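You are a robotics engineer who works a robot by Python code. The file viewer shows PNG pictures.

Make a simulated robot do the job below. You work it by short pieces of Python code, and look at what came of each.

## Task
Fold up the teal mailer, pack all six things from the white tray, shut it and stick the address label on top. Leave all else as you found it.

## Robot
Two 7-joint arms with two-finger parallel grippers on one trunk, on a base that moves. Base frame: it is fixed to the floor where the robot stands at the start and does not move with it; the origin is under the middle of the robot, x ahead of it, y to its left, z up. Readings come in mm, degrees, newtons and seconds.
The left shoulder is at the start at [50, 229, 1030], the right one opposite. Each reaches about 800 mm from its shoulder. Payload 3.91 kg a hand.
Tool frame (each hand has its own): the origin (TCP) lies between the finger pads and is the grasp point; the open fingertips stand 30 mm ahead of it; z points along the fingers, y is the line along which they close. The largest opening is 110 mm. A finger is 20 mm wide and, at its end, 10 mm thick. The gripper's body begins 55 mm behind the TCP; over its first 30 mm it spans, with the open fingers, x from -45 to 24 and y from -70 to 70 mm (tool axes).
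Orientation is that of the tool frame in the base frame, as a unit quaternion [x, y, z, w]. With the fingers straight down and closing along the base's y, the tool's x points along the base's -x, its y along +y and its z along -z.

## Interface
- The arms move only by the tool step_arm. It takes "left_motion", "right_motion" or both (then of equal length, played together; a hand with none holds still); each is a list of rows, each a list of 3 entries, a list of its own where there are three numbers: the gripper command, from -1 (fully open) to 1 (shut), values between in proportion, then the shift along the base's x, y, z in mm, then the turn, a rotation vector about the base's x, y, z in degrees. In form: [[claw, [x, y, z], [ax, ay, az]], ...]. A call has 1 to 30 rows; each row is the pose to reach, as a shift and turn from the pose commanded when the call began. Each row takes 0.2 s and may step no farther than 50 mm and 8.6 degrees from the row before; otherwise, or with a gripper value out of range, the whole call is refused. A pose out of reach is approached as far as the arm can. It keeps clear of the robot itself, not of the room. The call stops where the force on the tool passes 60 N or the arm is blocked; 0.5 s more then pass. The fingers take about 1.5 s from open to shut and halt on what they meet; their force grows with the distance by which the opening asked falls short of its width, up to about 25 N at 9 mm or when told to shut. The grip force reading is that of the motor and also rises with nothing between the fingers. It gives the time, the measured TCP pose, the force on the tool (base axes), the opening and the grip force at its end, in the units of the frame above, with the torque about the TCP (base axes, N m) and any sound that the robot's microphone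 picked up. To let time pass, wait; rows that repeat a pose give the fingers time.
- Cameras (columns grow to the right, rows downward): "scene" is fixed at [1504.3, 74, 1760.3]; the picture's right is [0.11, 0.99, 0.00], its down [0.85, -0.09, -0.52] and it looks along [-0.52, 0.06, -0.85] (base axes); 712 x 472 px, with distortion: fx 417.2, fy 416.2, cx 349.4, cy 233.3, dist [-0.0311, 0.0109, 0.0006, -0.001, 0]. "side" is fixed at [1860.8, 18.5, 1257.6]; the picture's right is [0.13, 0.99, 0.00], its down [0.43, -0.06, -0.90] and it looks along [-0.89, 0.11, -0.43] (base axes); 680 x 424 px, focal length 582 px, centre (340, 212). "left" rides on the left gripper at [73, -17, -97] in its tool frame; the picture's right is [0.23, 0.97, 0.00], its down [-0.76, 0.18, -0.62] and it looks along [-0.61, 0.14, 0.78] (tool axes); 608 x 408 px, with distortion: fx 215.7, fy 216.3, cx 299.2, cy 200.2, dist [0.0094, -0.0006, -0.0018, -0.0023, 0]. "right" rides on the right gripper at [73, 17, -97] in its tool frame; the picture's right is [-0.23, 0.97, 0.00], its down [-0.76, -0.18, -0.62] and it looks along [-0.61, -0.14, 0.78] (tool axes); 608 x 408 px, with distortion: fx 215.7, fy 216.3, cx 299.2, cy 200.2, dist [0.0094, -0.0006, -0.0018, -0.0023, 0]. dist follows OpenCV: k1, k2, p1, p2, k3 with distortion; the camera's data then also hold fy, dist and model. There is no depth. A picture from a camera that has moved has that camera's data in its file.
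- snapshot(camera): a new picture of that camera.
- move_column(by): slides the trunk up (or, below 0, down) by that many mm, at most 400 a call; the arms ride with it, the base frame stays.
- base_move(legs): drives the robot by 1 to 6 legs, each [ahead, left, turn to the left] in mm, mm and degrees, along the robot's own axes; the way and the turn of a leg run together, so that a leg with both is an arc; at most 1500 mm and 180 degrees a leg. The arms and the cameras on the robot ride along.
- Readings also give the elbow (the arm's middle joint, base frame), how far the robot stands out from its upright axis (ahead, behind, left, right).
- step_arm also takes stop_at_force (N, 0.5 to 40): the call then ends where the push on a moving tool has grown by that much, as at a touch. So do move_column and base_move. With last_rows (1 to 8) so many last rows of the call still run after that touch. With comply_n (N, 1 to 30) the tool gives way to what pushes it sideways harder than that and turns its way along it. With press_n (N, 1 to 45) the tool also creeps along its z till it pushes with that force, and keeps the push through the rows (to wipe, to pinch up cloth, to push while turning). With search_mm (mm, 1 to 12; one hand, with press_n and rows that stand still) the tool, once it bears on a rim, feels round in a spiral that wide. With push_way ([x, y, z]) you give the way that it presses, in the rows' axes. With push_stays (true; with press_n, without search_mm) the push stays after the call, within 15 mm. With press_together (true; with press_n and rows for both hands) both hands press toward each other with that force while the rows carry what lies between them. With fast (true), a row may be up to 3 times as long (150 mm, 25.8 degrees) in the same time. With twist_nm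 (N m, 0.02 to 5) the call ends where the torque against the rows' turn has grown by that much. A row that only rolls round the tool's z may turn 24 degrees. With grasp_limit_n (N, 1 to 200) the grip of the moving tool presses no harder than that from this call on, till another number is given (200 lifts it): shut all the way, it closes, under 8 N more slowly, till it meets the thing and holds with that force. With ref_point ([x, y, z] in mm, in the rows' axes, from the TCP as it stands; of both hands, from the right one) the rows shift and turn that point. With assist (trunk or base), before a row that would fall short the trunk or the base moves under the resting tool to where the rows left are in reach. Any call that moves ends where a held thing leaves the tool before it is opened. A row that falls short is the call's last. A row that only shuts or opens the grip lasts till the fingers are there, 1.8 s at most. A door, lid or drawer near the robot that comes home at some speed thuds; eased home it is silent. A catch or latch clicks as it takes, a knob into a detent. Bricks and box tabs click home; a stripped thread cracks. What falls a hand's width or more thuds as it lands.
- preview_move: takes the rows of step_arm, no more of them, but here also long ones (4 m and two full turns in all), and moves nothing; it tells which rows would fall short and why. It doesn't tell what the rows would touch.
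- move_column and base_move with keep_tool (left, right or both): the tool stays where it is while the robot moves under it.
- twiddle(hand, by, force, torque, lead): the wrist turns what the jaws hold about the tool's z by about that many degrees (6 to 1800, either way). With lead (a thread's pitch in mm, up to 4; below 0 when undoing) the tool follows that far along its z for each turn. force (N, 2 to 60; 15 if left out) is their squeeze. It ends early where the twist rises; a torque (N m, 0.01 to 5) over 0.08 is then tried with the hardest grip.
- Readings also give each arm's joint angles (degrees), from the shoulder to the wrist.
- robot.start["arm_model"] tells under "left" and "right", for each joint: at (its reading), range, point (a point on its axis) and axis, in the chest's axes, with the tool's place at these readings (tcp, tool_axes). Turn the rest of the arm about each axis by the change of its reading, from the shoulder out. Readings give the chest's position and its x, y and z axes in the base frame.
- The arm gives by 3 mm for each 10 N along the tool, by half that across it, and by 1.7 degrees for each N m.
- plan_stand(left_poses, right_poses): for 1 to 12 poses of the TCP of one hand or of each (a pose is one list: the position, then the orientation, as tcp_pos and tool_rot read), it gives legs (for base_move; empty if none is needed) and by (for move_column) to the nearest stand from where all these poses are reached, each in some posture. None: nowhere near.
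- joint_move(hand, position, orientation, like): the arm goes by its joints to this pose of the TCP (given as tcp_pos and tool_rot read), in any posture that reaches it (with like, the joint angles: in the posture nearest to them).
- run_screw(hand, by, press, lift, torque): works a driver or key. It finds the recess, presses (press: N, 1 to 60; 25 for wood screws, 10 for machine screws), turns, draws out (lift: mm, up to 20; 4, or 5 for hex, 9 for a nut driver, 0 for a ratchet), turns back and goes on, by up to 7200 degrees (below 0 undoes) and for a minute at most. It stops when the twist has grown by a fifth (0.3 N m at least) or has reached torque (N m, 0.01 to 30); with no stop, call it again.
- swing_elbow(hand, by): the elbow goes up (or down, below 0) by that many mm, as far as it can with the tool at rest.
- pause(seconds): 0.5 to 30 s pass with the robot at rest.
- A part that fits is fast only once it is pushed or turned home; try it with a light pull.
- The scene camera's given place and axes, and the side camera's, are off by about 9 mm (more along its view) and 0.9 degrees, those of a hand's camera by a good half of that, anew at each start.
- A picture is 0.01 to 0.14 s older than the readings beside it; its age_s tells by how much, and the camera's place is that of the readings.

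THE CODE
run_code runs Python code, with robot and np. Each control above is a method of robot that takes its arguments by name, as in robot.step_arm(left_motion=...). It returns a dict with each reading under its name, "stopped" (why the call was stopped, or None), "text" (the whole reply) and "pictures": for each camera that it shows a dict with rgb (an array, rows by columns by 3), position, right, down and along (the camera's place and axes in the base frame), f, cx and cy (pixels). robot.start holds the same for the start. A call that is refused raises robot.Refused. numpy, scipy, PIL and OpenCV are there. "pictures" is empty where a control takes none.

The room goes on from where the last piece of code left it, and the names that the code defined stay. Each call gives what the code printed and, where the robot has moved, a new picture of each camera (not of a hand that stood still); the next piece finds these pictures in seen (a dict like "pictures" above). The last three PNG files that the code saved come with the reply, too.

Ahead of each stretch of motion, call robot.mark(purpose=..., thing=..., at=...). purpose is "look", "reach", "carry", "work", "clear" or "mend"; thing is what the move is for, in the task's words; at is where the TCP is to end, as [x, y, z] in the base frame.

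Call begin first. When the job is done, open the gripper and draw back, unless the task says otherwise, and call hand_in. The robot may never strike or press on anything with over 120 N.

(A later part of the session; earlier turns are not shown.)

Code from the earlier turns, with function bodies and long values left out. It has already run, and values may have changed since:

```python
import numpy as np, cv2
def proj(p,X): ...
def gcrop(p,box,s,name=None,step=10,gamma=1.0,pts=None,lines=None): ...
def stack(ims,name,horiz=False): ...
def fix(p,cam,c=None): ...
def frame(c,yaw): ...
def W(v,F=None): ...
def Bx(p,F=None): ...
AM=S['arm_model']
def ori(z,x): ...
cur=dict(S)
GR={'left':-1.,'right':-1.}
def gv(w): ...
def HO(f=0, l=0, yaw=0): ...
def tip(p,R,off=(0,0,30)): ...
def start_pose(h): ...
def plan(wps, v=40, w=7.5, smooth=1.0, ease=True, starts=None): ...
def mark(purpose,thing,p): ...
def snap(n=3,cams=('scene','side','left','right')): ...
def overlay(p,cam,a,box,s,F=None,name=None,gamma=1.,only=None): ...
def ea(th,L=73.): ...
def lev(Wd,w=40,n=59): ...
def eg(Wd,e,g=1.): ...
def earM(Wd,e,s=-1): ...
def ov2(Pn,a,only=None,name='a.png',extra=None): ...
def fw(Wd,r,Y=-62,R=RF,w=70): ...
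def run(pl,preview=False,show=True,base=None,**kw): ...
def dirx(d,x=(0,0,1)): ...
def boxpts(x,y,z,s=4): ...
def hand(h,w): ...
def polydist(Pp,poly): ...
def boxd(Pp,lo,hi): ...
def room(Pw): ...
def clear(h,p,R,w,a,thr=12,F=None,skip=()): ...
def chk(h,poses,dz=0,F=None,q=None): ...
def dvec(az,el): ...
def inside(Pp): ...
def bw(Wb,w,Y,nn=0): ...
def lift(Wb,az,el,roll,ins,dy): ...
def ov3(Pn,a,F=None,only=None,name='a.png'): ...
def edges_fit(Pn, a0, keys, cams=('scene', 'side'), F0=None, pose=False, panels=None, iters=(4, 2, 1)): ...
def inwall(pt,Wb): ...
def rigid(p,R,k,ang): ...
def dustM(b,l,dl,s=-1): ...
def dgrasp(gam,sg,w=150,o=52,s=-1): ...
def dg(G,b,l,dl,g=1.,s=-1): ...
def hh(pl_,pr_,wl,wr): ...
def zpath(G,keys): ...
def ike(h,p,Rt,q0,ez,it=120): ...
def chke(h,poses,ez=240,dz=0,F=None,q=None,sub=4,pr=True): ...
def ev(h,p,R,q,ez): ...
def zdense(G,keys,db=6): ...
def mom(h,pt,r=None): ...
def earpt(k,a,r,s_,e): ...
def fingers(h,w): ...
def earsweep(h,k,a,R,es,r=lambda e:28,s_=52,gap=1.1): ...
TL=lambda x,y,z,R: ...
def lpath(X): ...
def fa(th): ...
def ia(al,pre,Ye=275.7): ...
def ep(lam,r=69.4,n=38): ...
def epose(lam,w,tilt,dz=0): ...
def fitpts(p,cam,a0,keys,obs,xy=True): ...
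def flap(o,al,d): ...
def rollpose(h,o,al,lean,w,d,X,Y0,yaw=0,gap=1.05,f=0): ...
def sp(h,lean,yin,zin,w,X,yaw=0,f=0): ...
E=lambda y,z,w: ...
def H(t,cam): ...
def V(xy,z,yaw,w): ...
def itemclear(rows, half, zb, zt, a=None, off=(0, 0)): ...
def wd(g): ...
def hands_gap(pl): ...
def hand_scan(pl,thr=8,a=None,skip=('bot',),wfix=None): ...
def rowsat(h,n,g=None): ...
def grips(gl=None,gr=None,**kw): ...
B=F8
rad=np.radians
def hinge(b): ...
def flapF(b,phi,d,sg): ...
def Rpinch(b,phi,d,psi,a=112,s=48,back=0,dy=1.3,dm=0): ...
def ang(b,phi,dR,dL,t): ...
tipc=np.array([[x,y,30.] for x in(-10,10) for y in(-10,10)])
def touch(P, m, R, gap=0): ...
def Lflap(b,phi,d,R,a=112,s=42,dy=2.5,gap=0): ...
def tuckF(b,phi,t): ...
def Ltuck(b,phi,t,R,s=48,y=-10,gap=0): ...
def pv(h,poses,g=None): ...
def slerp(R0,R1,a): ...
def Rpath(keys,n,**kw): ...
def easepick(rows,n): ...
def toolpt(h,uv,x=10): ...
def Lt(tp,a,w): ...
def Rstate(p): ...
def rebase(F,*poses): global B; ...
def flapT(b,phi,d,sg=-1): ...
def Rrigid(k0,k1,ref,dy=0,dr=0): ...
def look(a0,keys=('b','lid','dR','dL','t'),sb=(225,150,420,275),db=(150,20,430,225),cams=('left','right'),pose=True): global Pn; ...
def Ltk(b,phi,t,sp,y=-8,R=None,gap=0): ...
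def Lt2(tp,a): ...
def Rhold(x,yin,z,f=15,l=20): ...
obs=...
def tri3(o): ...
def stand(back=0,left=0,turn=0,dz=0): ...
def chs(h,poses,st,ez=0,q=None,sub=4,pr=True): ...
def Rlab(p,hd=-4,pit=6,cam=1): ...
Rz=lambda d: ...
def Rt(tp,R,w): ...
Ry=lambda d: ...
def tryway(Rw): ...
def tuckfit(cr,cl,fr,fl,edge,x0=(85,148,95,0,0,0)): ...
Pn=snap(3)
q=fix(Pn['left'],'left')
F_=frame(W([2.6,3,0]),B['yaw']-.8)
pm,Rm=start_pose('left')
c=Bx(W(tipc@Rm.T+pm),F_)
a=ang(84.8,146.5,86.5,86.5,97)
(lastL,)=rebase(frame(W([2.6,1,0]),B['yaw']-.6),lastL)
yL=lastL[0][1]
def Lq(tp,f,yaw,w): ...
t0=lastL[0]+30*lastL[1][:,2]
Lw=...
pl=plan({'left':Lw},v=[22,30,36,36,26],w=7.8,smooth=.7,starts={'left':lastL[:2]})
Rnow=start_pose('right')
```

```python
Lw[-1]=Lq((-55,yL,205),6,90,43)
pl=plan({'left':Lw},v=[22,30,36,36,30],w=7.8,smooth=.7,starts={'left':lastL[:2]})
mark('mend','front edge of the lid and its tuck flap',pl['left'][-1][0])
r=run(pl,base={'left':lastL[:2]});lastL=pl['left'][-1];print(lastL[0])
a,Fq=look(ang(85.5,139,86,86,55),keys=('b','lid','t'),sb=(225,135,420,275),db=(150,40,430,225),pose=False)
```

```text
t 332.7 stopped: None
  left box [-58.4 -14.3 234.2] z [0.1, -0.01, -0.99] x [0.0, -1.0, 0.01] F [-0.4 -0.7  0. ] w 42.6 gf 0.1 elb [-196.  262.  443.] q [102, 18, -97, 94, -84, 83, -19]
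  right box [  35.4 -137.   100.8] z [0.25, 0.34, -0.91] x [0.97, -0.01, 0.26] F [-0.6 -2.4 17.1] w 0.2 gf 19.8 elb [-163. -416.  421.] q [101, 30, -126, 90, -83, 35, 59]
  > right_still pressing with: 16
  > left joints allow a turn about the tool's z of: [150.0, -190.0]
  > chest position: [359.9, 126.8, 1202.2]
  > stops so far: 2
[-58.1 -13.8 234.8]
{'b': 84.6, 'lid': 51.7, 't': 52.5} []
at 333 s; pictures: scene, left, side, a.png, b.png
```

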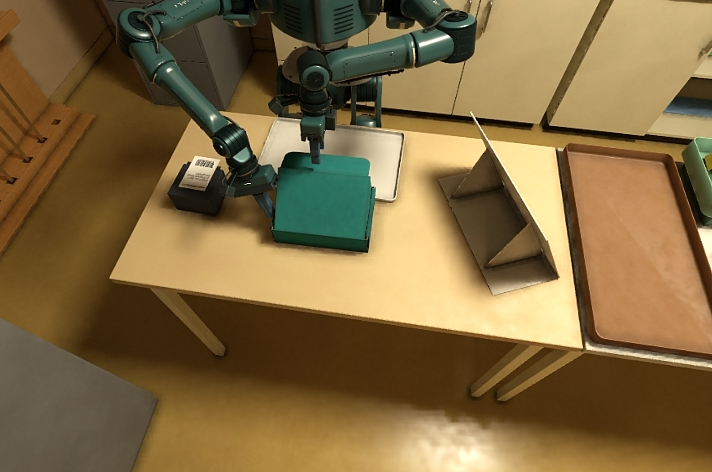

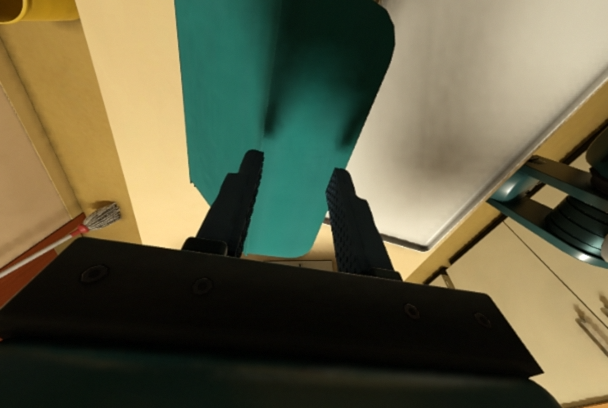

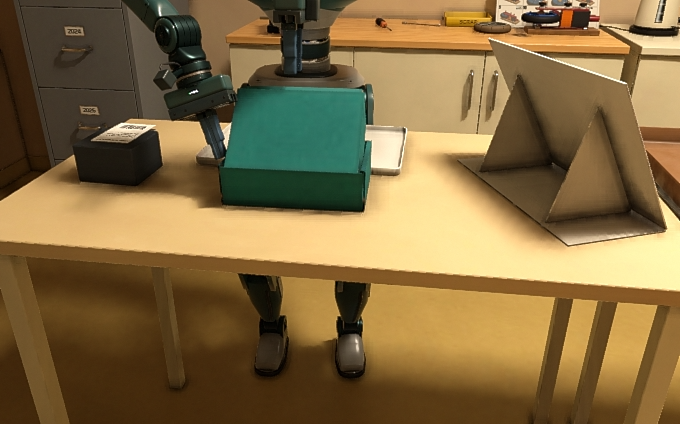

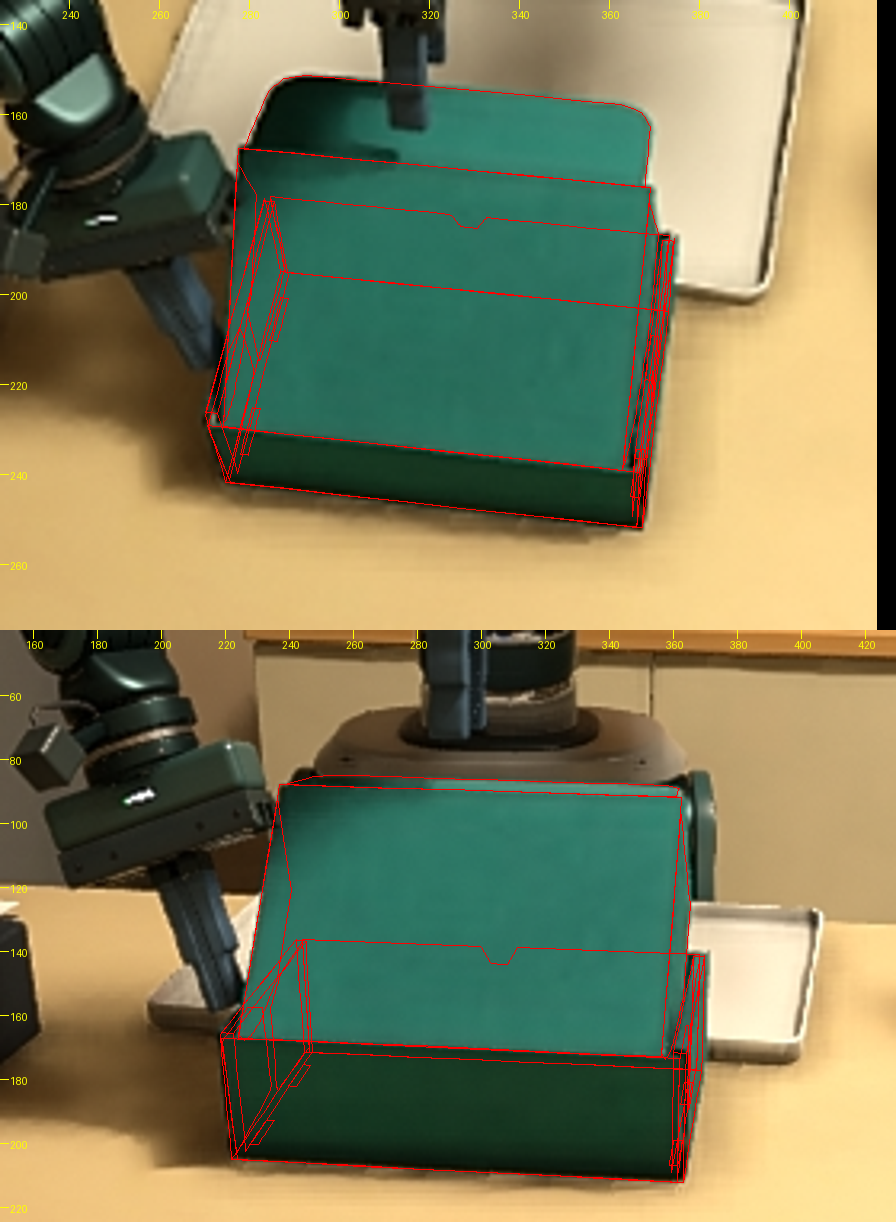

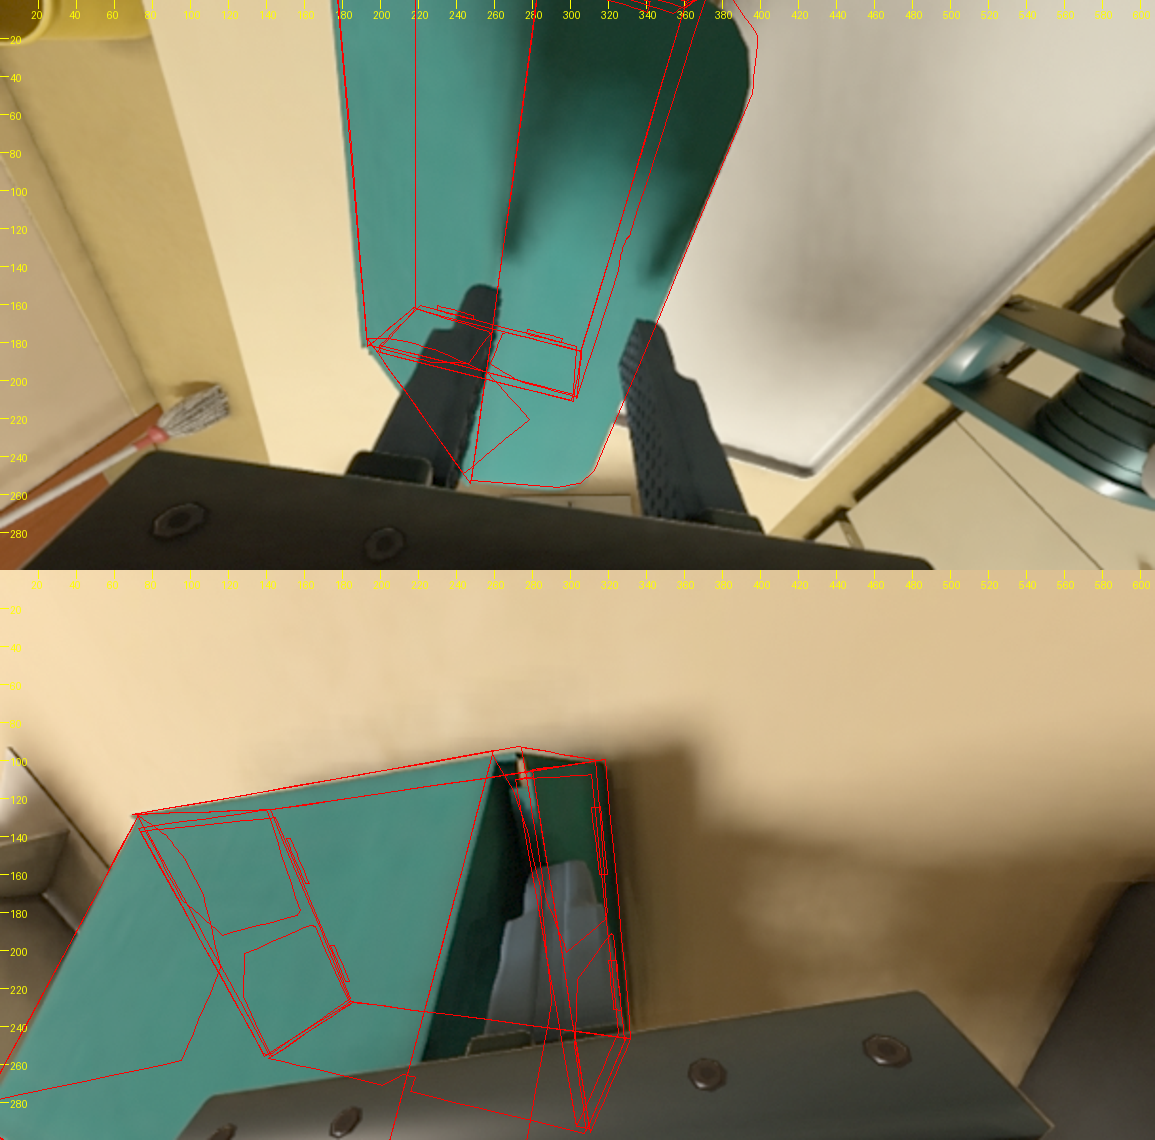

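```python
def Vblk(b,phi,t,s,w,gap=0,off=(0,0,0),lift=0):
    O,wd_,m=tuckF(b,phi,t);ua=np.array([np.cos(rad(phi)),0,np.sin(rad(phi))]);no=np.array([ua[2],0,-ua[0]])
    Pf=O+s*wd_-1.05*m;Q=O+(1.05+gap)*no;d=Q-Pf;k=d@-ua;e=-k+np.sqrt(k*k-d@d+w*w);Pu=Q-e*ua
    c=(Pu-Pf)/w;z=np.array([c[2],0,-c[0]]);R=ori(z,[0,-1,0]);p=(Pf+Pu)/2-(30+lift)*z+np.array(off);p[1]=yL
    return p,R,gv(w)
K=np.array([(136.3,52.5,35,0),(140,68,35,.5),(145,86,34.5,.9),(150,100.5,34,1)])
Lr=[]
v0=Vblk(84.6,136.3,52.5,35,43,gap=2)
for u in np.linspace(0,1,31)[1:]: Lr.append((lastL[0]+(v0[0]-lastL[0])*u,slerp(lastL[1],v0[1],u),gv(43)))
for u in np.linspace(0,1,71)[1:]:
    phi,t,s,o=[np.interp(u,[0,.33,.67,1],K[:,j]) for j in range(4)];Lr.append(Vblk(84.7,phi,t,s,43,gap=2+u,off=np.array([4,0,-3])*o))
pl={'left':easepick(Lr,9)}
for p,R,g in pl['left']: print(p.round(),round(np.degrees(np.arcsin(R[0,2]))),hh((p,R),start_pose('right'),43,0))
r=run(pl,preview=True,base={'left':lastL[:2]})
```

```text
[-54. -14. 228.] 5 63.6
[-46. -14. 216.] 3 58.5
[-41. -14. 205.] 3 54.5
[-47. -14. 197.] 11 55.2
[-52. -14. 186.] 19 58.4
[-54. -14. 175.] 26 62.4
[-55. -14. 164.] 30 64.4
[-54. -14. 158.] 31 61.2
[-54. -14. 154.] 31 59.0
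9 every row is in reach
at 333 s; pictures: scene, side
```

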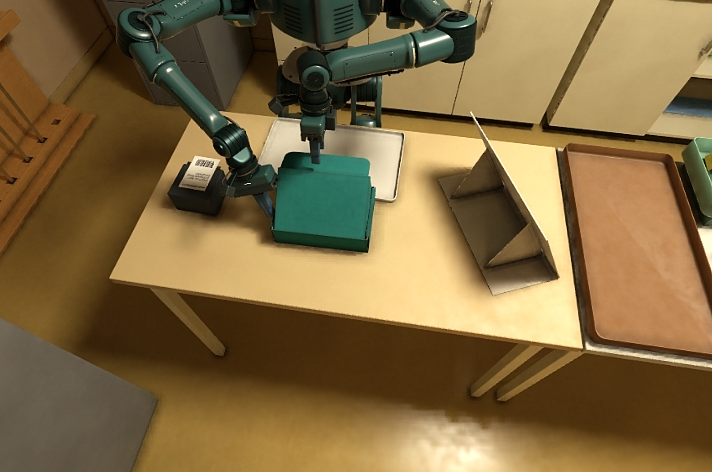

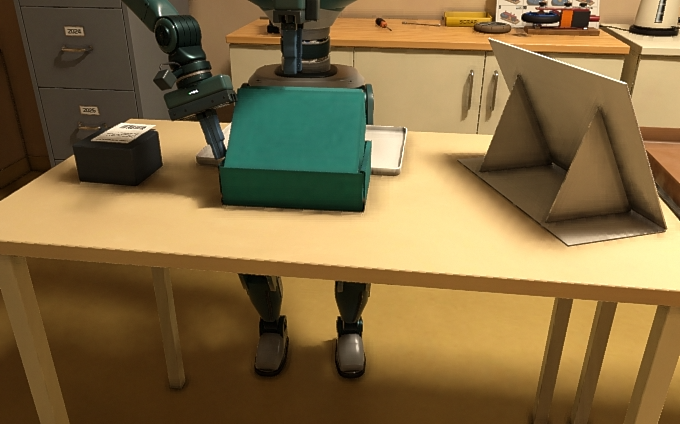

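```python
pl={'left':easepick(Lr,10)}
mark('work','tuck flap and lid of the mailer',pl['left'][-1][0])
r=run(pl,base={'left':lastL[:2]});lastL=pl['left'][-1];print(lastL[0],cur['left_wrist_torque'])
Pn=snap(3);a=ang(84.7,150,86,86,100.5)
stack([overlay(Pn['left'],'left',a,(150,0,450,300),3.2,gamma=.55),overlay(Pn['side'],'side',a,(190,80,400,225),4.6)],'a.png')
gcrop(Pn['left'],(150,0,450,300),3.2,'b.png',gamma=.55,step=20)
```

```text
t 335.2 stopped: None
  left box [-55.9 -12.5 155.3] z [0.52, -0.01, -0.85] x [-0.0, -1.0, 0.01] F [-3.5  0.8  2.1] w 43.3 gf 0.6 elb [-194.  269.  416.] q [98, 19, -110, 110, -122, 70, 6]
  right box [  35.4 -137.   100.7] z [0.25, 0.34, -0.91] x [0.96, -0.01, 0.26] F [-1.2 -1.7 16.2] w 0.2 gf 19.5 elb [-163. -416.  421.] q [101, 30, -126, 90, -84, 35, 60]
  > right_still pressing with: 16
  > left joints allow a turn about the tool's z of: [200.0, -210.0]
  > chest position: [359.4, 127.0, 1202.2]
  > stops so far: 2
[-53.5 -13.8 154.1] [0.09, 0.13, 0.01]
at 335 s; pictures: scene, left, side, a.png, b.png
```

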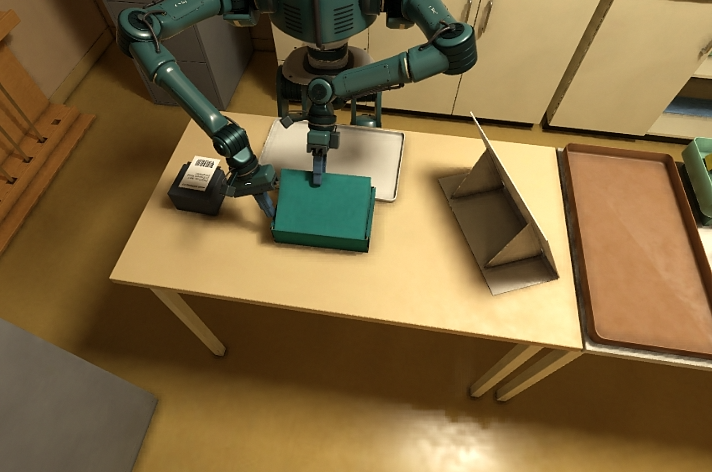

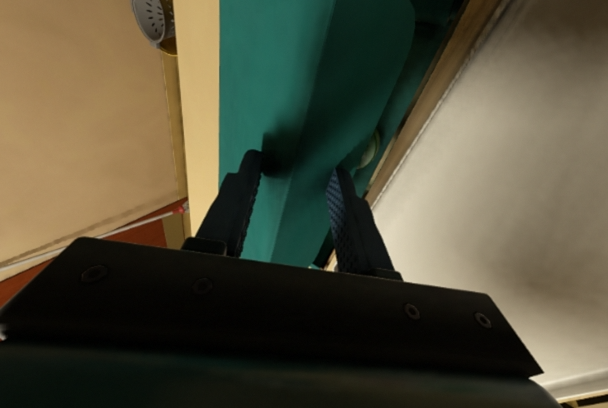

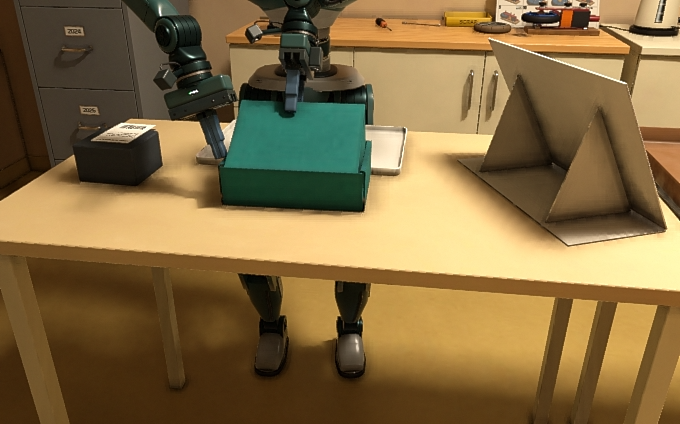

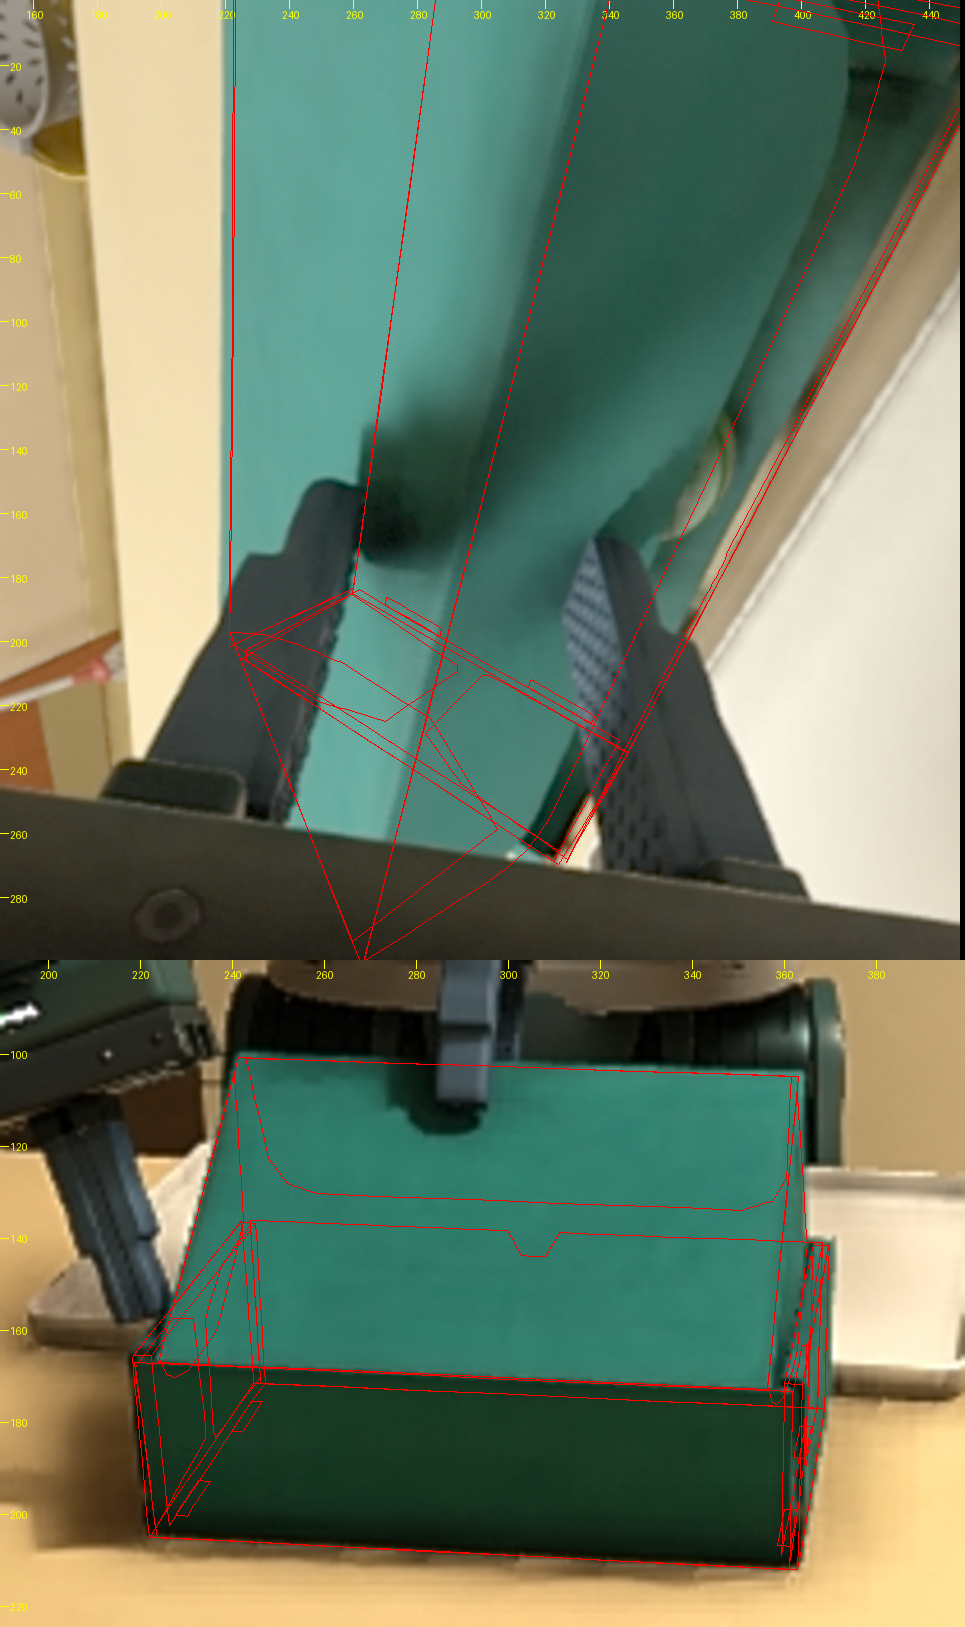

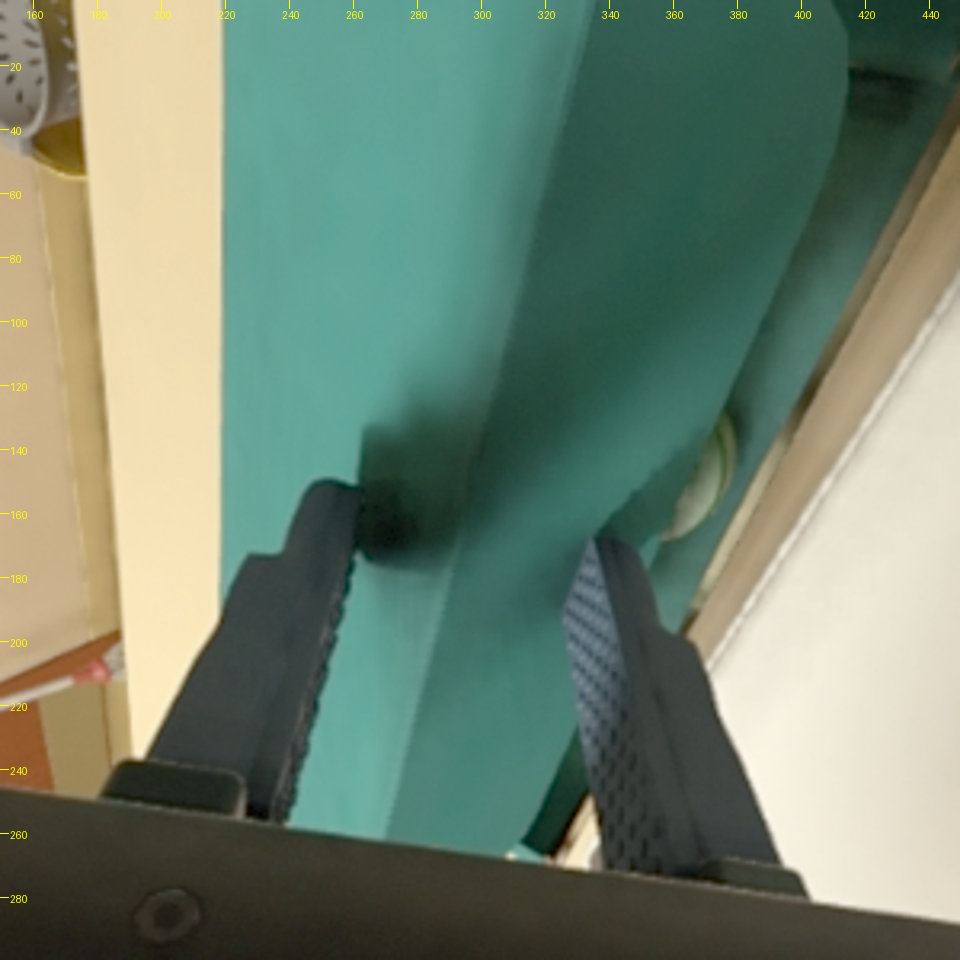

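```python
Lr=[Vblk(84.7,150+13*u,100.5-1.5*u,34,43,gap=3-2*u,off=np.array([4-1.5*u,0,-3])) for u in np.linspace(0,1,8)[1:]]
print([p.round() for p,_,_ in Lr],[round(np.degrees(np.arcsin(R[0,2]))) for _,R,_ in Lr],clear('left',Lr[-1][0],Lr[-1][1],43,ang(84.7,163,86,86,99),thr=9))
pl={'left':Lr}
r=run(pl,preview=True,base={'left':lastL[:2]})
mark('work','lid of the mailer, pushed down with the tuck flap inside the front wall',pl['left'][-1][0])
r=run(pl,base={'left':lastL[:2]},stop_at_force=12);lastL=pl['left'][-1];print(lastL[0],cur['left_wrist_torque'])
Pn=snap(3);a=ang(84.7,162,86,86,100)
stack([overlay(Pn['left'],'left',a,(150,0,450,300),3.2,gamma=.55),overlay(Pn['side'],'side',a,(190,80,400,225),4.6)],'a.png')
gcrop(Pn['left'],(150,0,450,300),3.2,'b.png',gamma=.55,step=20)
```

```text
[array([-56., -14., 149.]), array([-58., -14., 145.]), array([-60., -14., 140.]), array([-62., -14., 135.]), array([-64., -14., 130.]), array([-66., -14., 125.]), array([-68., -14., 120.])] [32, 33, 35, 36, 37, 38, 39] [('fp', 'f', 6.9), ('fp', 't', 0.0), ('fm', 'lid', 0.0)]
7 every row is in reach
t 337.0 stopped: None
  left box [-70.9 -13.6 121.6] z [0.63, -0.01, -0.77] x [-0.0, -1.0, 0.01] F [-4.2  3.   1.9] w 43.9 gf 2.9 elb [-192.  263.  390.] q [93, 18, -115, 115, -139, 74, 18]
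  right box [  35.4 -136.7  100.7] z [0.25, 0.34, -0.91] x [0.96, -0.01, 0.26] F [-0.8 -1.8 15.1] w 0.2 gf 19.6 elb [-163. -416.  421.] q [101, 30, -126, 90, -84, 35, 60]
  > right_still pressing with: 16
  > left joints allow a turn about the tool's z of: [220.0, -190.0]
  > chest position: [359.5, 127.2, 1202.2]
  > stops so far: 2
[-67.6 -13.8 120.5] [0.07, 0.01, 0.07]
at 337 s; pictures: scene, left, side, a.png, b.png
```

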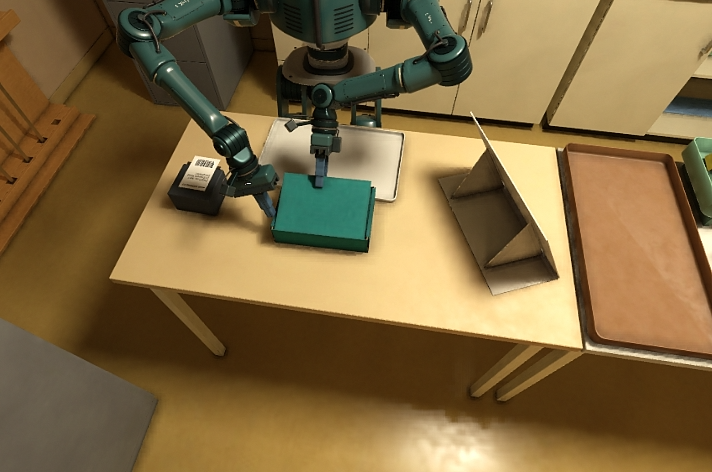

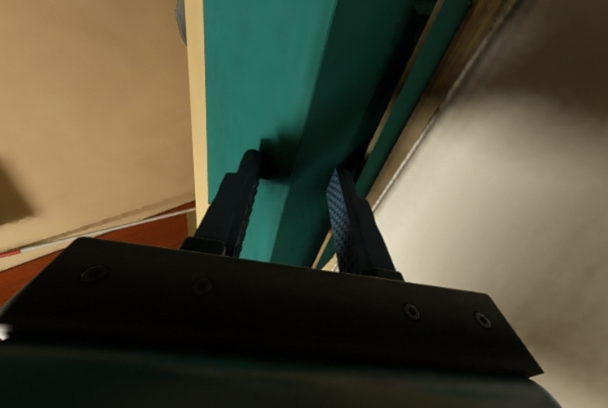

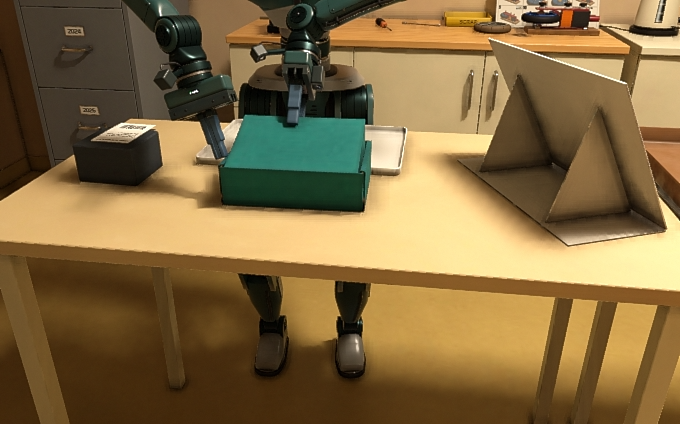

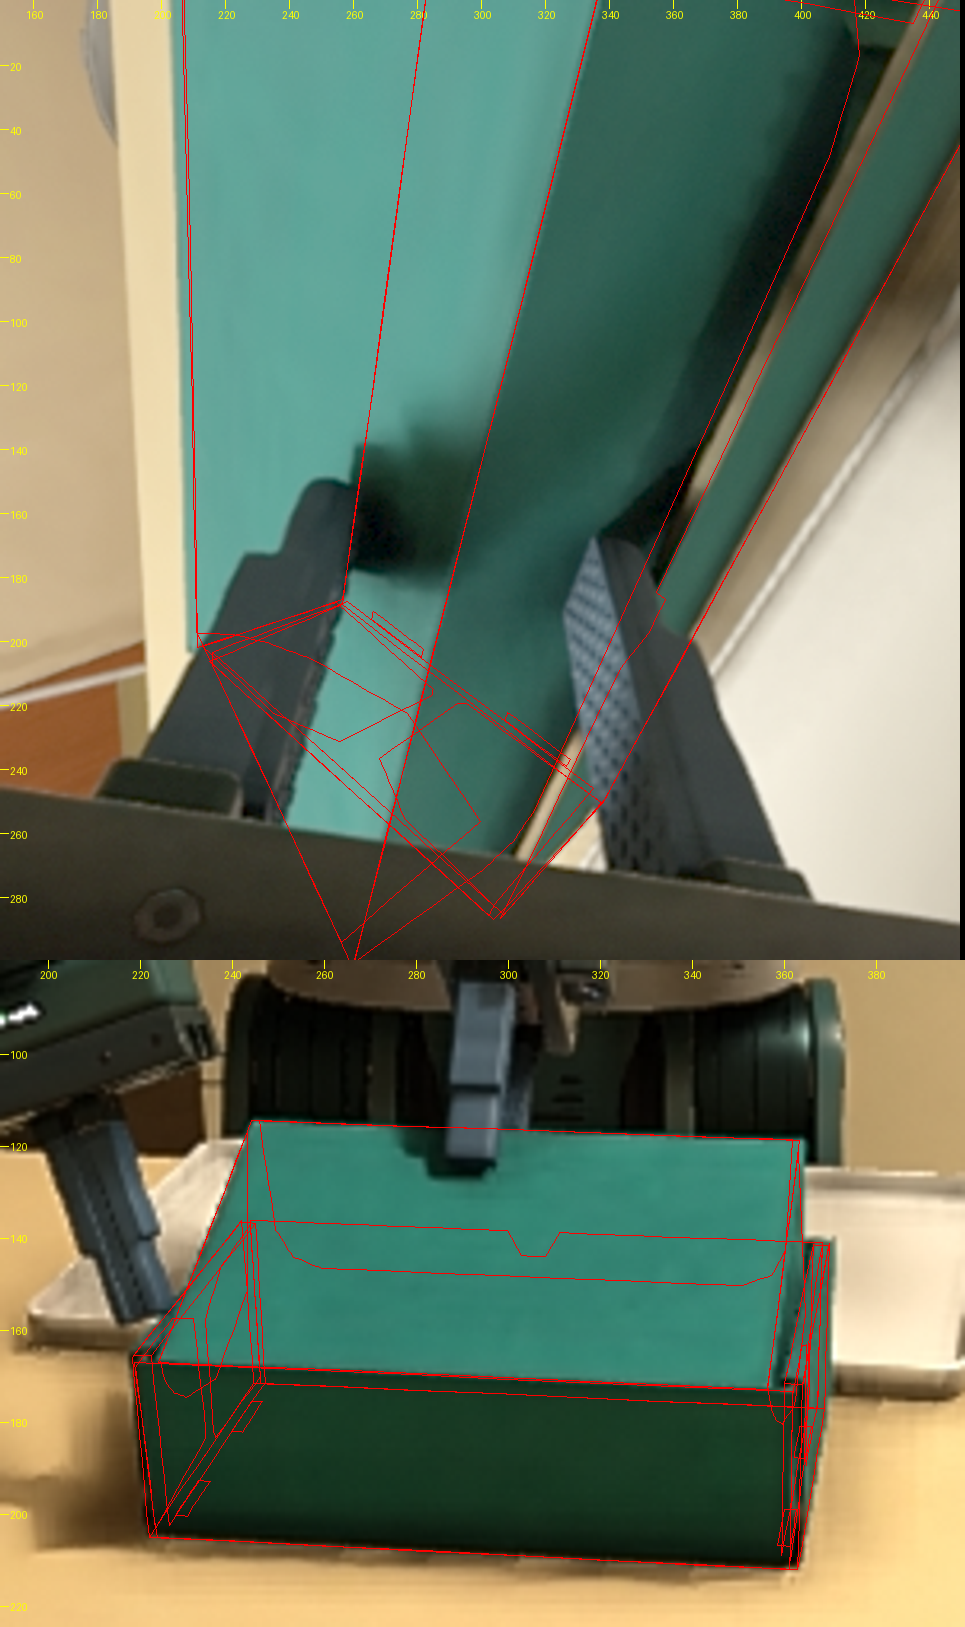

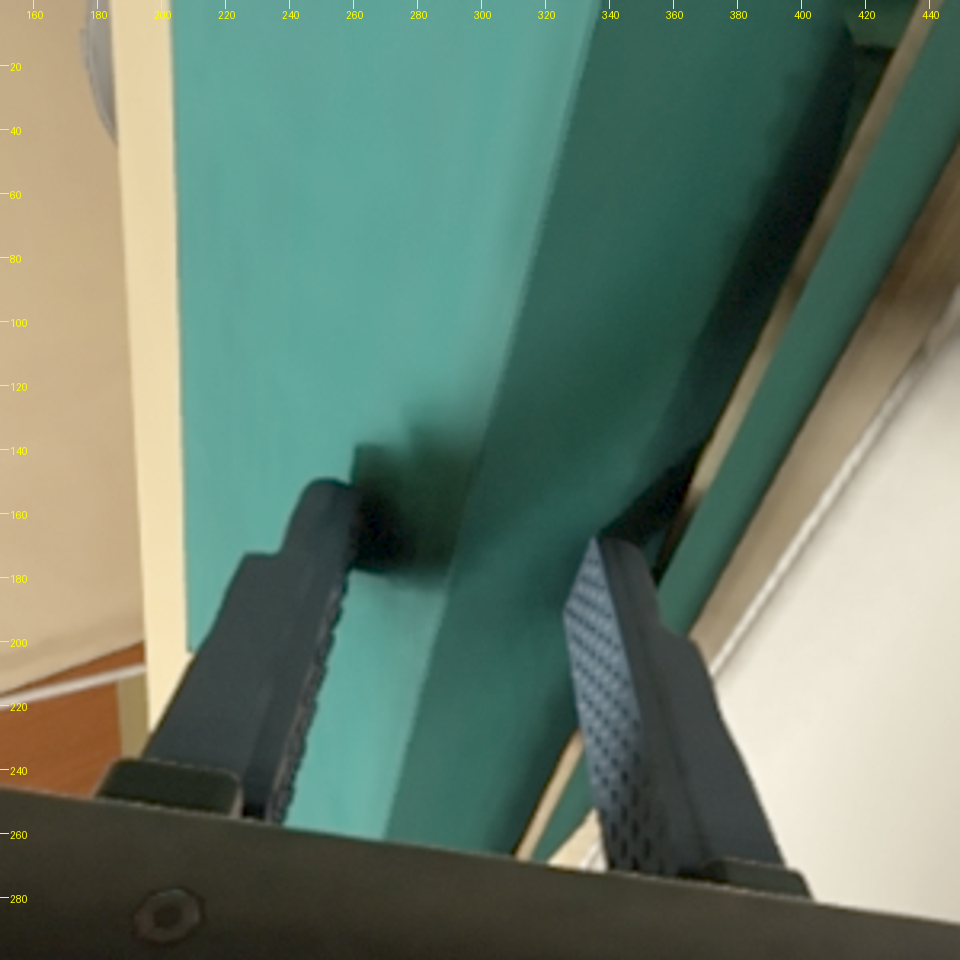

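```python
Rl=lastL[1];cdir=Rl[:,1]*np.sign(Rl[0,1]);Pu0=lastL[0]+30*Rl[:,2]+21.5*cdir;print('upper finger',Pu0)
Hn=hinge(85)
def Upose(Pu,f,w):
    R=HO(f,0,90);c=R[:,1]*np.sign(R[0,1]);return Pu-30*R[:,2]-w/2*c,R,gv(w)
r0=np.hypot(*(Pu0-Hn)[[0,2]]);print(r0)
def arcp(phi,a_): return Hn+a_*np.array([np.cos(rad(phi)),0,np.sin(rad(phi))])+1.05*np.array([np.sin(rad(phi)),0,-np.cos(rad(phi))])+[0,Pu0[1],0]
rows=[Upose(arcp(phi,a_),f,w) for phi,a_,f,w in[(163.3,r0+1,33,49),(164.5,r0+2.5,26,56),(167,r0+3,19,61),(170.5,r0+3,14,61),(174,r0+3,11,61),(177.5,r0+3,10,61),(180,r0+3,10,61),(182,r0+3,10,61)]]
for (p,R,g),phi in zip(rows,(163,164.5,167,170.5,174,177.5,180,181)): print(p.round(),clear('left',p,R,wd(g),ang(85,phi,86,86,96-(phi-162)*.7),thr=6))
pl={'left':rows};r=run(pl,preview=True,base={'left':lastL[:2]})
mark('work','lid of the mailer, pressed shut',pl['left'][-1][0])
r=run(pl,base={'left':lastL[:2]},stop_at_force=14);lastL=pl['left'][-1];print(lastL[0],cur['left_wrist_torque'])
Pn=snap(3);a=ang(85,180,86,86,84)
stack([overlay(Pn['scene'],'scene',a,(250,150,400,270),6),overlay(Pn['side'],'side',a,(190,100,400,225),4.6)],'a.png')
```

```text
upper finger [-31.9 -13.8 110.9]
121.74281484612153
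[-70. -14. 123.] [('fp', 'f', 5.9), ('fp', 't', 3.1), ('fm', 'lid', 0.0)]
[-73. -14. 124.] [('fm', 'lid', 0.0)]
[-75. -14. 123.] [('fm', 'lid', 0.0)]
[-75. -14. 119.] [('fm', 'lid', 0.0)]
[-75. -14. 113.] [('fm', 'lid', 0.0)]
[-75. -14. 106.] [('fm', 'lid', 0.0)]
[-75. -14. 101.] [('fm', 'lid', 0.0)]
[-75. -14.  96.] [('fm', 'lid', 0.0)]
8 every row is in reach
t 339.2 stopped: None
  left box [-76.1 -14.4  95.4] z [0.18, -0.01, -0.98] x [0.0, -1.0, 0.01] F [-0.3  0.9  3.1] w 61.7 gf 0.4 elb [-191.  260.  384.] q [92, 17, -110, 99, -102, 68, -9]
  right box [  35.5 -136.7  100.7] z [0.25, 0.34, -0.91] x [0.96, -0.01, 0.27] F [-1.1 -1.3 15.8] w 0.2 gf 20.0 elb [-159. -414.  420.] q [101, 30, -126, 91, -83, 35, 60]
  > right_still pressing with: 16
  > left joints allow a turn about the tool's z of: [160.0, -220.0]
  > chest position: [359.6, 127.0, 1199.0]
  > stops so far: 2
[-75.5 -13.8  96.3] [0.02, -0.09, -0.03]
at 339 s; pictures: scene, left, side, a.png
```

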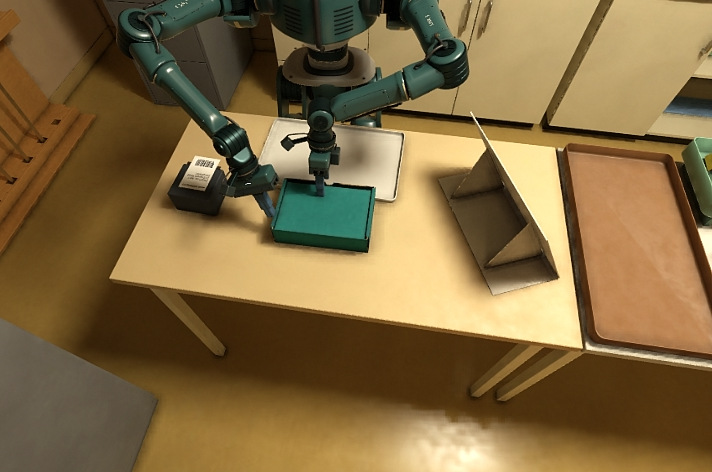

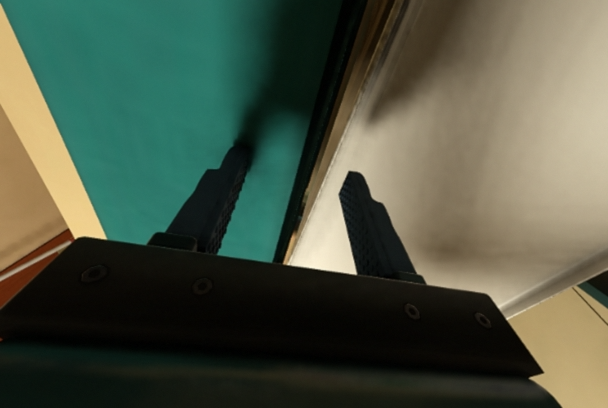

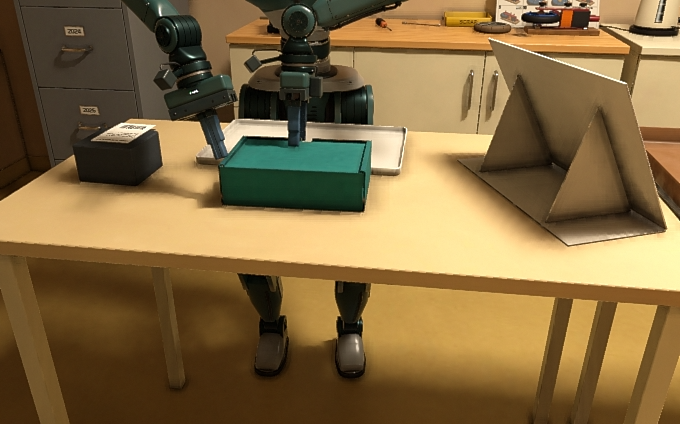

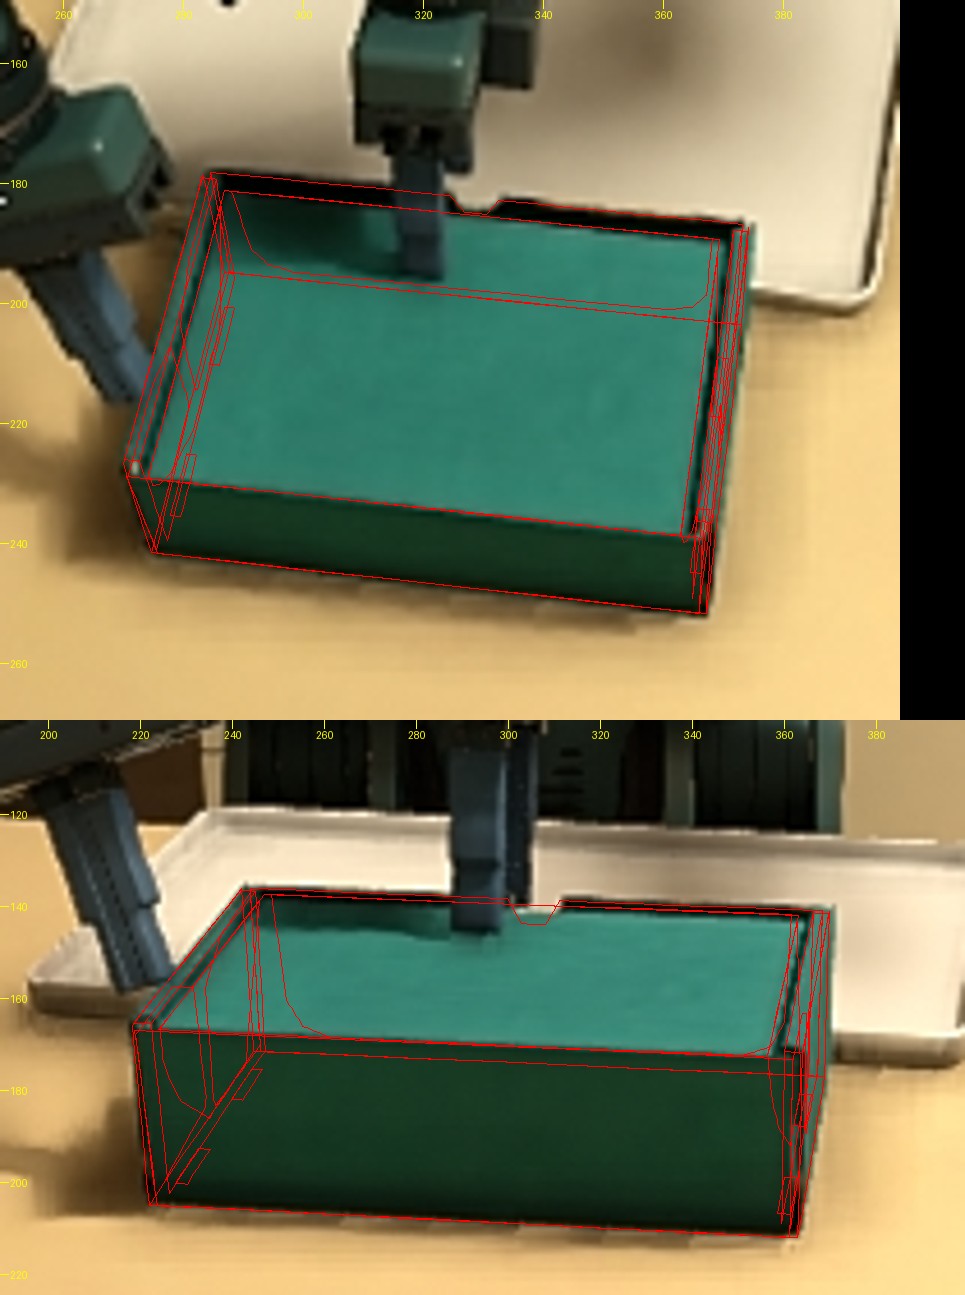

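```python
S,D=fix(Pn['scene'],'scene'),fix(Pn['side'],'side')
LW={k:W(tri3(o)[0]) for k,o in obs.items()};LCb={k:Bx(v) for k,v in LW.items()};print({k:v.round(1) for k,v in LCb.items()})
nearc=(LCb['nl']+LCb['nr'])/2;farc=(LCb['fl']+LCb['fr'])/2;hd=np.degrees(np.arctan2(*(farc-nearc)[[1,0]]));ul=dvec_=np.array([np.cos(rad(hd)),np.sin(rad(hd)),0]);print(nearc,farc,hd)
lo_,hi_=np.array(AM['right']['range']).T
def labseq(cam,pit=3):
    tp=np.r_[(nearc+17*ul)[:2],75.5]
    return [Rlab(tp-45*ul,hd,pit,cam),Rlab(tp,hd,pit,cam),Rlab(tp+[-20,10,45],hd,pit,cam),Rlab([-80,-170,125],0,pit+3,cam),Rlab([-31,0,115],0,pit+8,cam),Rlab([-31,0,91],0,pit+8,cam),Rlab([-70,0,97],0,pit+8,cam)]
res=[]
for back in (100,160,220):
  for dz in (0,-80,-160):
    for cam in (1,-1):
      for ez in (-40,-130,-210):
        for fl in (0,1):
            st=stand(back,0,0,dz);seq=labseq(cam)
            q0=np.array([50,30,-100,100,-150,50,0.]) if not fl else np.array([40,20,-80,100,10,-50,0.])
            best=None
            for j7 in (-120,0,120):
                q0[6]=j7;q,o=chs('right',seq[:1],st,ez=ez,q=q0,pr=False)
                q=(q+180)%360-180
                if o[0][1]<1 and (q[5]<0)==bool(fl): best=q;break
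            if best is None: continue
            q,o=chs('right',seq,st,ez=ez,q=best,pr=False,sub=2)
            res.append((round(min(m for m,e in o)),round(max(e for m,e in o),1),back,dz,cam,ez,fl,best.round().astype(int).tolist(),q.round().astype(int).tolist()))
for x in sorted(res,key=lambda x:-x[0])[:28]: print(x)
```

```text
{'nl': array([-125. , -313.3,   75. ]), 'nr': array([-131.2, -390. ,   75.7]), 'fl': array([ -10.5, -321. ,   76.5]), 'fr': array([ -16.2, -398.1,   75.8])}
[-128.1 -351.6   75.4] [ -13.3 -359.5   76.1] -3.935568088759587
(23, np.float64(0.0), 160, 0, -1, -130, 1, [38, 62, -90, 112, -51, -73, 30], [66, 2, -105, 76, -11, -82, 19])
(22, np.float64(0.0), 160, 0, -1, -210, 1, [-3, 50, -37, 112, -60, -51, 14], [47, 3, -78, 76, -33, -74, 0])
(21, np.float64(0.0), 220, -80, -1, -130, 1, [35, 62, -67, 115, -38, -62, 14], [65, 2, -85, 71, -15, -73, 1])
(20, np.float64(0.0), 220, -160, -1, -40, 1, [74, 68, -100, 124, -23, -68, 16], [83, 4, -96, 78, 4, -78, 5])
(20, np.float64(0.0), 220, -160, -1, -130, 1, [29, 63, -47, 124, -24, -60, -4], [64, 1, -70, 78, -16, -76, -15])
(19, np.float64(0.0), 100, 0, -1, -130, 1, [25, 66, -84, 120, -58, -77, 29], [66, 3, -109, 88, -11, -93, 21])
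(19, np.float64(0.0), 100, 0, -1, -210, 1, [-21, 47, -25, 120, -69, -48, 14], [47, 6, -87, 88, -32, -86, 3])
(18, np.float64(0.0), 220, -80, -1, -40, 1, [80, 60, -122, 115, -32, -75, 34], [84, -1, -113, 71, 7, -75, 22])
(17, np.float64(0.0), 160, 0, 1, -210, 0, [-3, 50, -37, 112, 120, 51, 14], [47, 3, -78, 76, 147, 74, 0])
(17, np.float64(0.0), 160, -80, -1, -40, 1, [79, 65, -126, 125, -37, -81, 33], [84, 2, -113, 86, 6, -87, 23])
(17, np.float64(0.0), 160, -80, -1, -130, 1, [19, 66, -57, 125, -44, -65, 13], [65, 6, -90, 86, -14, -85, 3])
(17, np.float64(0.0), 160, -80, -1, -210, 1, [-8, 49, -23, 125, -44, -49, -6], [46, 2, -67, 86, -32, -77, -15])
(16, np.float64(0.0), 100, 0, 1, -210, 0, [-21, 47, -25, 120, 111, 49, 14], [47, 6, -87, 88, 148, 86, 3])
(16, np.float64(0.0), 220, 0, -1, -130, 1, [47, 56, -92, 103, -46, -67, 32], [66, -2, -101, 60, -12, -70, 18])
(13, np.float64(0.0), 160, -80, 1, -210, 0, [-8, 49, -23, 126, 136, 49, -6], [46, 2, -67, 86, 148, 77, -15])
(10, np.float64(0.0), 160, -80, 1, -40, 1, [79, 65, -126, 125, -37, -81, -148], [84, 2, -113, 86, 6, -87, -157])
(9, np.float64(0.0), 220, -80, 1, -40, 1, [80, 60, -122, 115, -32, -74, -146], [84, -1, -113, 71, 7, -75, -158])
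(8, np.float64(0.0), 100, 0, 1, -130, 1, [25, 66, -84, 120, -58, -77, -151], [66, 3, -109, 88, -11, -93, -159])
(8, np.float64(0.0), 160, -160, 1, -210, 1, [-4, 48, -13, 136, -25, -54, 156], [45, -4, -54, 92, -33, -79, 148])
(8, np.float64(0.0), 160, -160, -1, -40, 1, [67, 75, -98, 136, -28, -73, 16], [83, 6, -97, 92, 4, -90, 7])
(8, np.float64(0.0), 160, -160, -1, -130, 1, [10, 66, -34, 136, -28, -63, -4], [64, 5, -76, 92, -14, -88, -12])
(8, np.float64(0.0), 160, -160, -1, -210, 1, [-4, 48, -13, 136, -25, -54, -24], [45, -4, -54, 92, -33, -79, -32])
(7, np.float64(0.0), 100, -80, 1, -40, 1, [77, 70, -133, 134, -45, -88, -148], [84, 2, -114, 98, 6, -98, -155])
(7, np.float64(0.0), 100, -80, 1, -210, 0, [-26, 45, -12, 134, 129, 46, -7], [46, 5, -75, 98, 149, 89, -13])
(7, np.float64(0.0), 100, -80, -1, -40, 1, [77, 70, -133, 134, -45, -88, 32], [84, 2, -114, 98, 6, -98, 25])
(7, np.float64(0.0), 100, -80, -1, -130, 1, [-5, 68, -41, 134, -52, -66, 13], [66, 7, -95, 98, -14, -97, 6])
(7, np.float64(0.0), 100, -80, -1, -210, 1, [-26, 45, -12, 134, -51, -46, -7], [46, 5, -75, 98, -31, -89, -12])
(7, np.float64(0.0), 220, 0, 1, -210, 0, [12, 48, -46, 103, 125, 50, 14], [45, -5, -65, 60, 140, 60, -3])
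at 339 s; pictures: none, as the robot has not moved
```

```python
pR,RR=start_pose('right');pL,RL=start_pose('left');GR['right']=1.
RLw=HO(20,-8,150)
Rw=[(pR+[0,-3,22],RR,1.),(pR+[-5,-45,70],RR,gv(12)),(pR+[-20,-95,105],HO(32,18,180),gv(26))]
Lw=[(pL+[0,0,22],RL,GR['left']),(pL+[10,45,70],slerp(RL,RLw,.4),gv(50)),(np.array([-35,105,190.]),RLw,gv(36))]
pl=plan({'right':Rw,'left':Lw},v=[18,36,36],w=7.8,starts={'right':(pR+[0,0,-6],RR),'left':lastL[:2]})
bs={'right':(pR+[0,0,-6],RR),'left':lastL[:2]}
print(hands_gap(pl));chke('left',pl['left'][-1:],ez=410)
r=run(pl,preview=True,base=bs)
if 'every row' in r['text']:
    mark('clear','mailer, now shut',pl['left'][-1][0])
    r=run(pl,base=bs)
    Pn=snap(3);a=ang(85,180,86,86,84)
    stack([overlay(Pn['scene'],'scene',a,(250,150,400,270),6),overlay(Pn['side'],'side',a,(190,100,400,225),4.6)],'a.png')
```

```text
[41, 43, 50, 77, 104, 130, 160, 192, 219, 234, 240]
[-35, 105, 190] q [98, 43, -103, 108, -101, 65, 34]  err 0.0 reach 389 elbO [-347, 409, 410] {}
11 every row is in reach
t 342.4 stopped: None
  left box [-35.6 105.2 190.1] z [0.34, -0.13, -0.93] x [0.8, -0.47, 0.37] F [-0.6 -0.2 -0.4] w 36.3 gf 0.1 elb [-268.  376.  410.] q [98, 43, -102, 109, -102, 65, 34]
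  right box [  14.4 -232.1  203. ] z [0.5, 0.25, -0.83] x [0.86, -0.07, 0.5] F [ 0.4 -0.1 -0.5] w 25.3 gf 0.1 elb [-242. -521.  448.] q [113, 54, -123, 114, -108, 46, 74]
  > left joints allow a turn about the tool's z of: [200.0, -140.0]
  > right joints allow a turn about the tool's z of: [100.0, -250.0]
  > chest position: [360.2, 126.1, 1201.3]
  > stops so far: 2
at 342 s; pictures: scene, right, left, side, a.png
```

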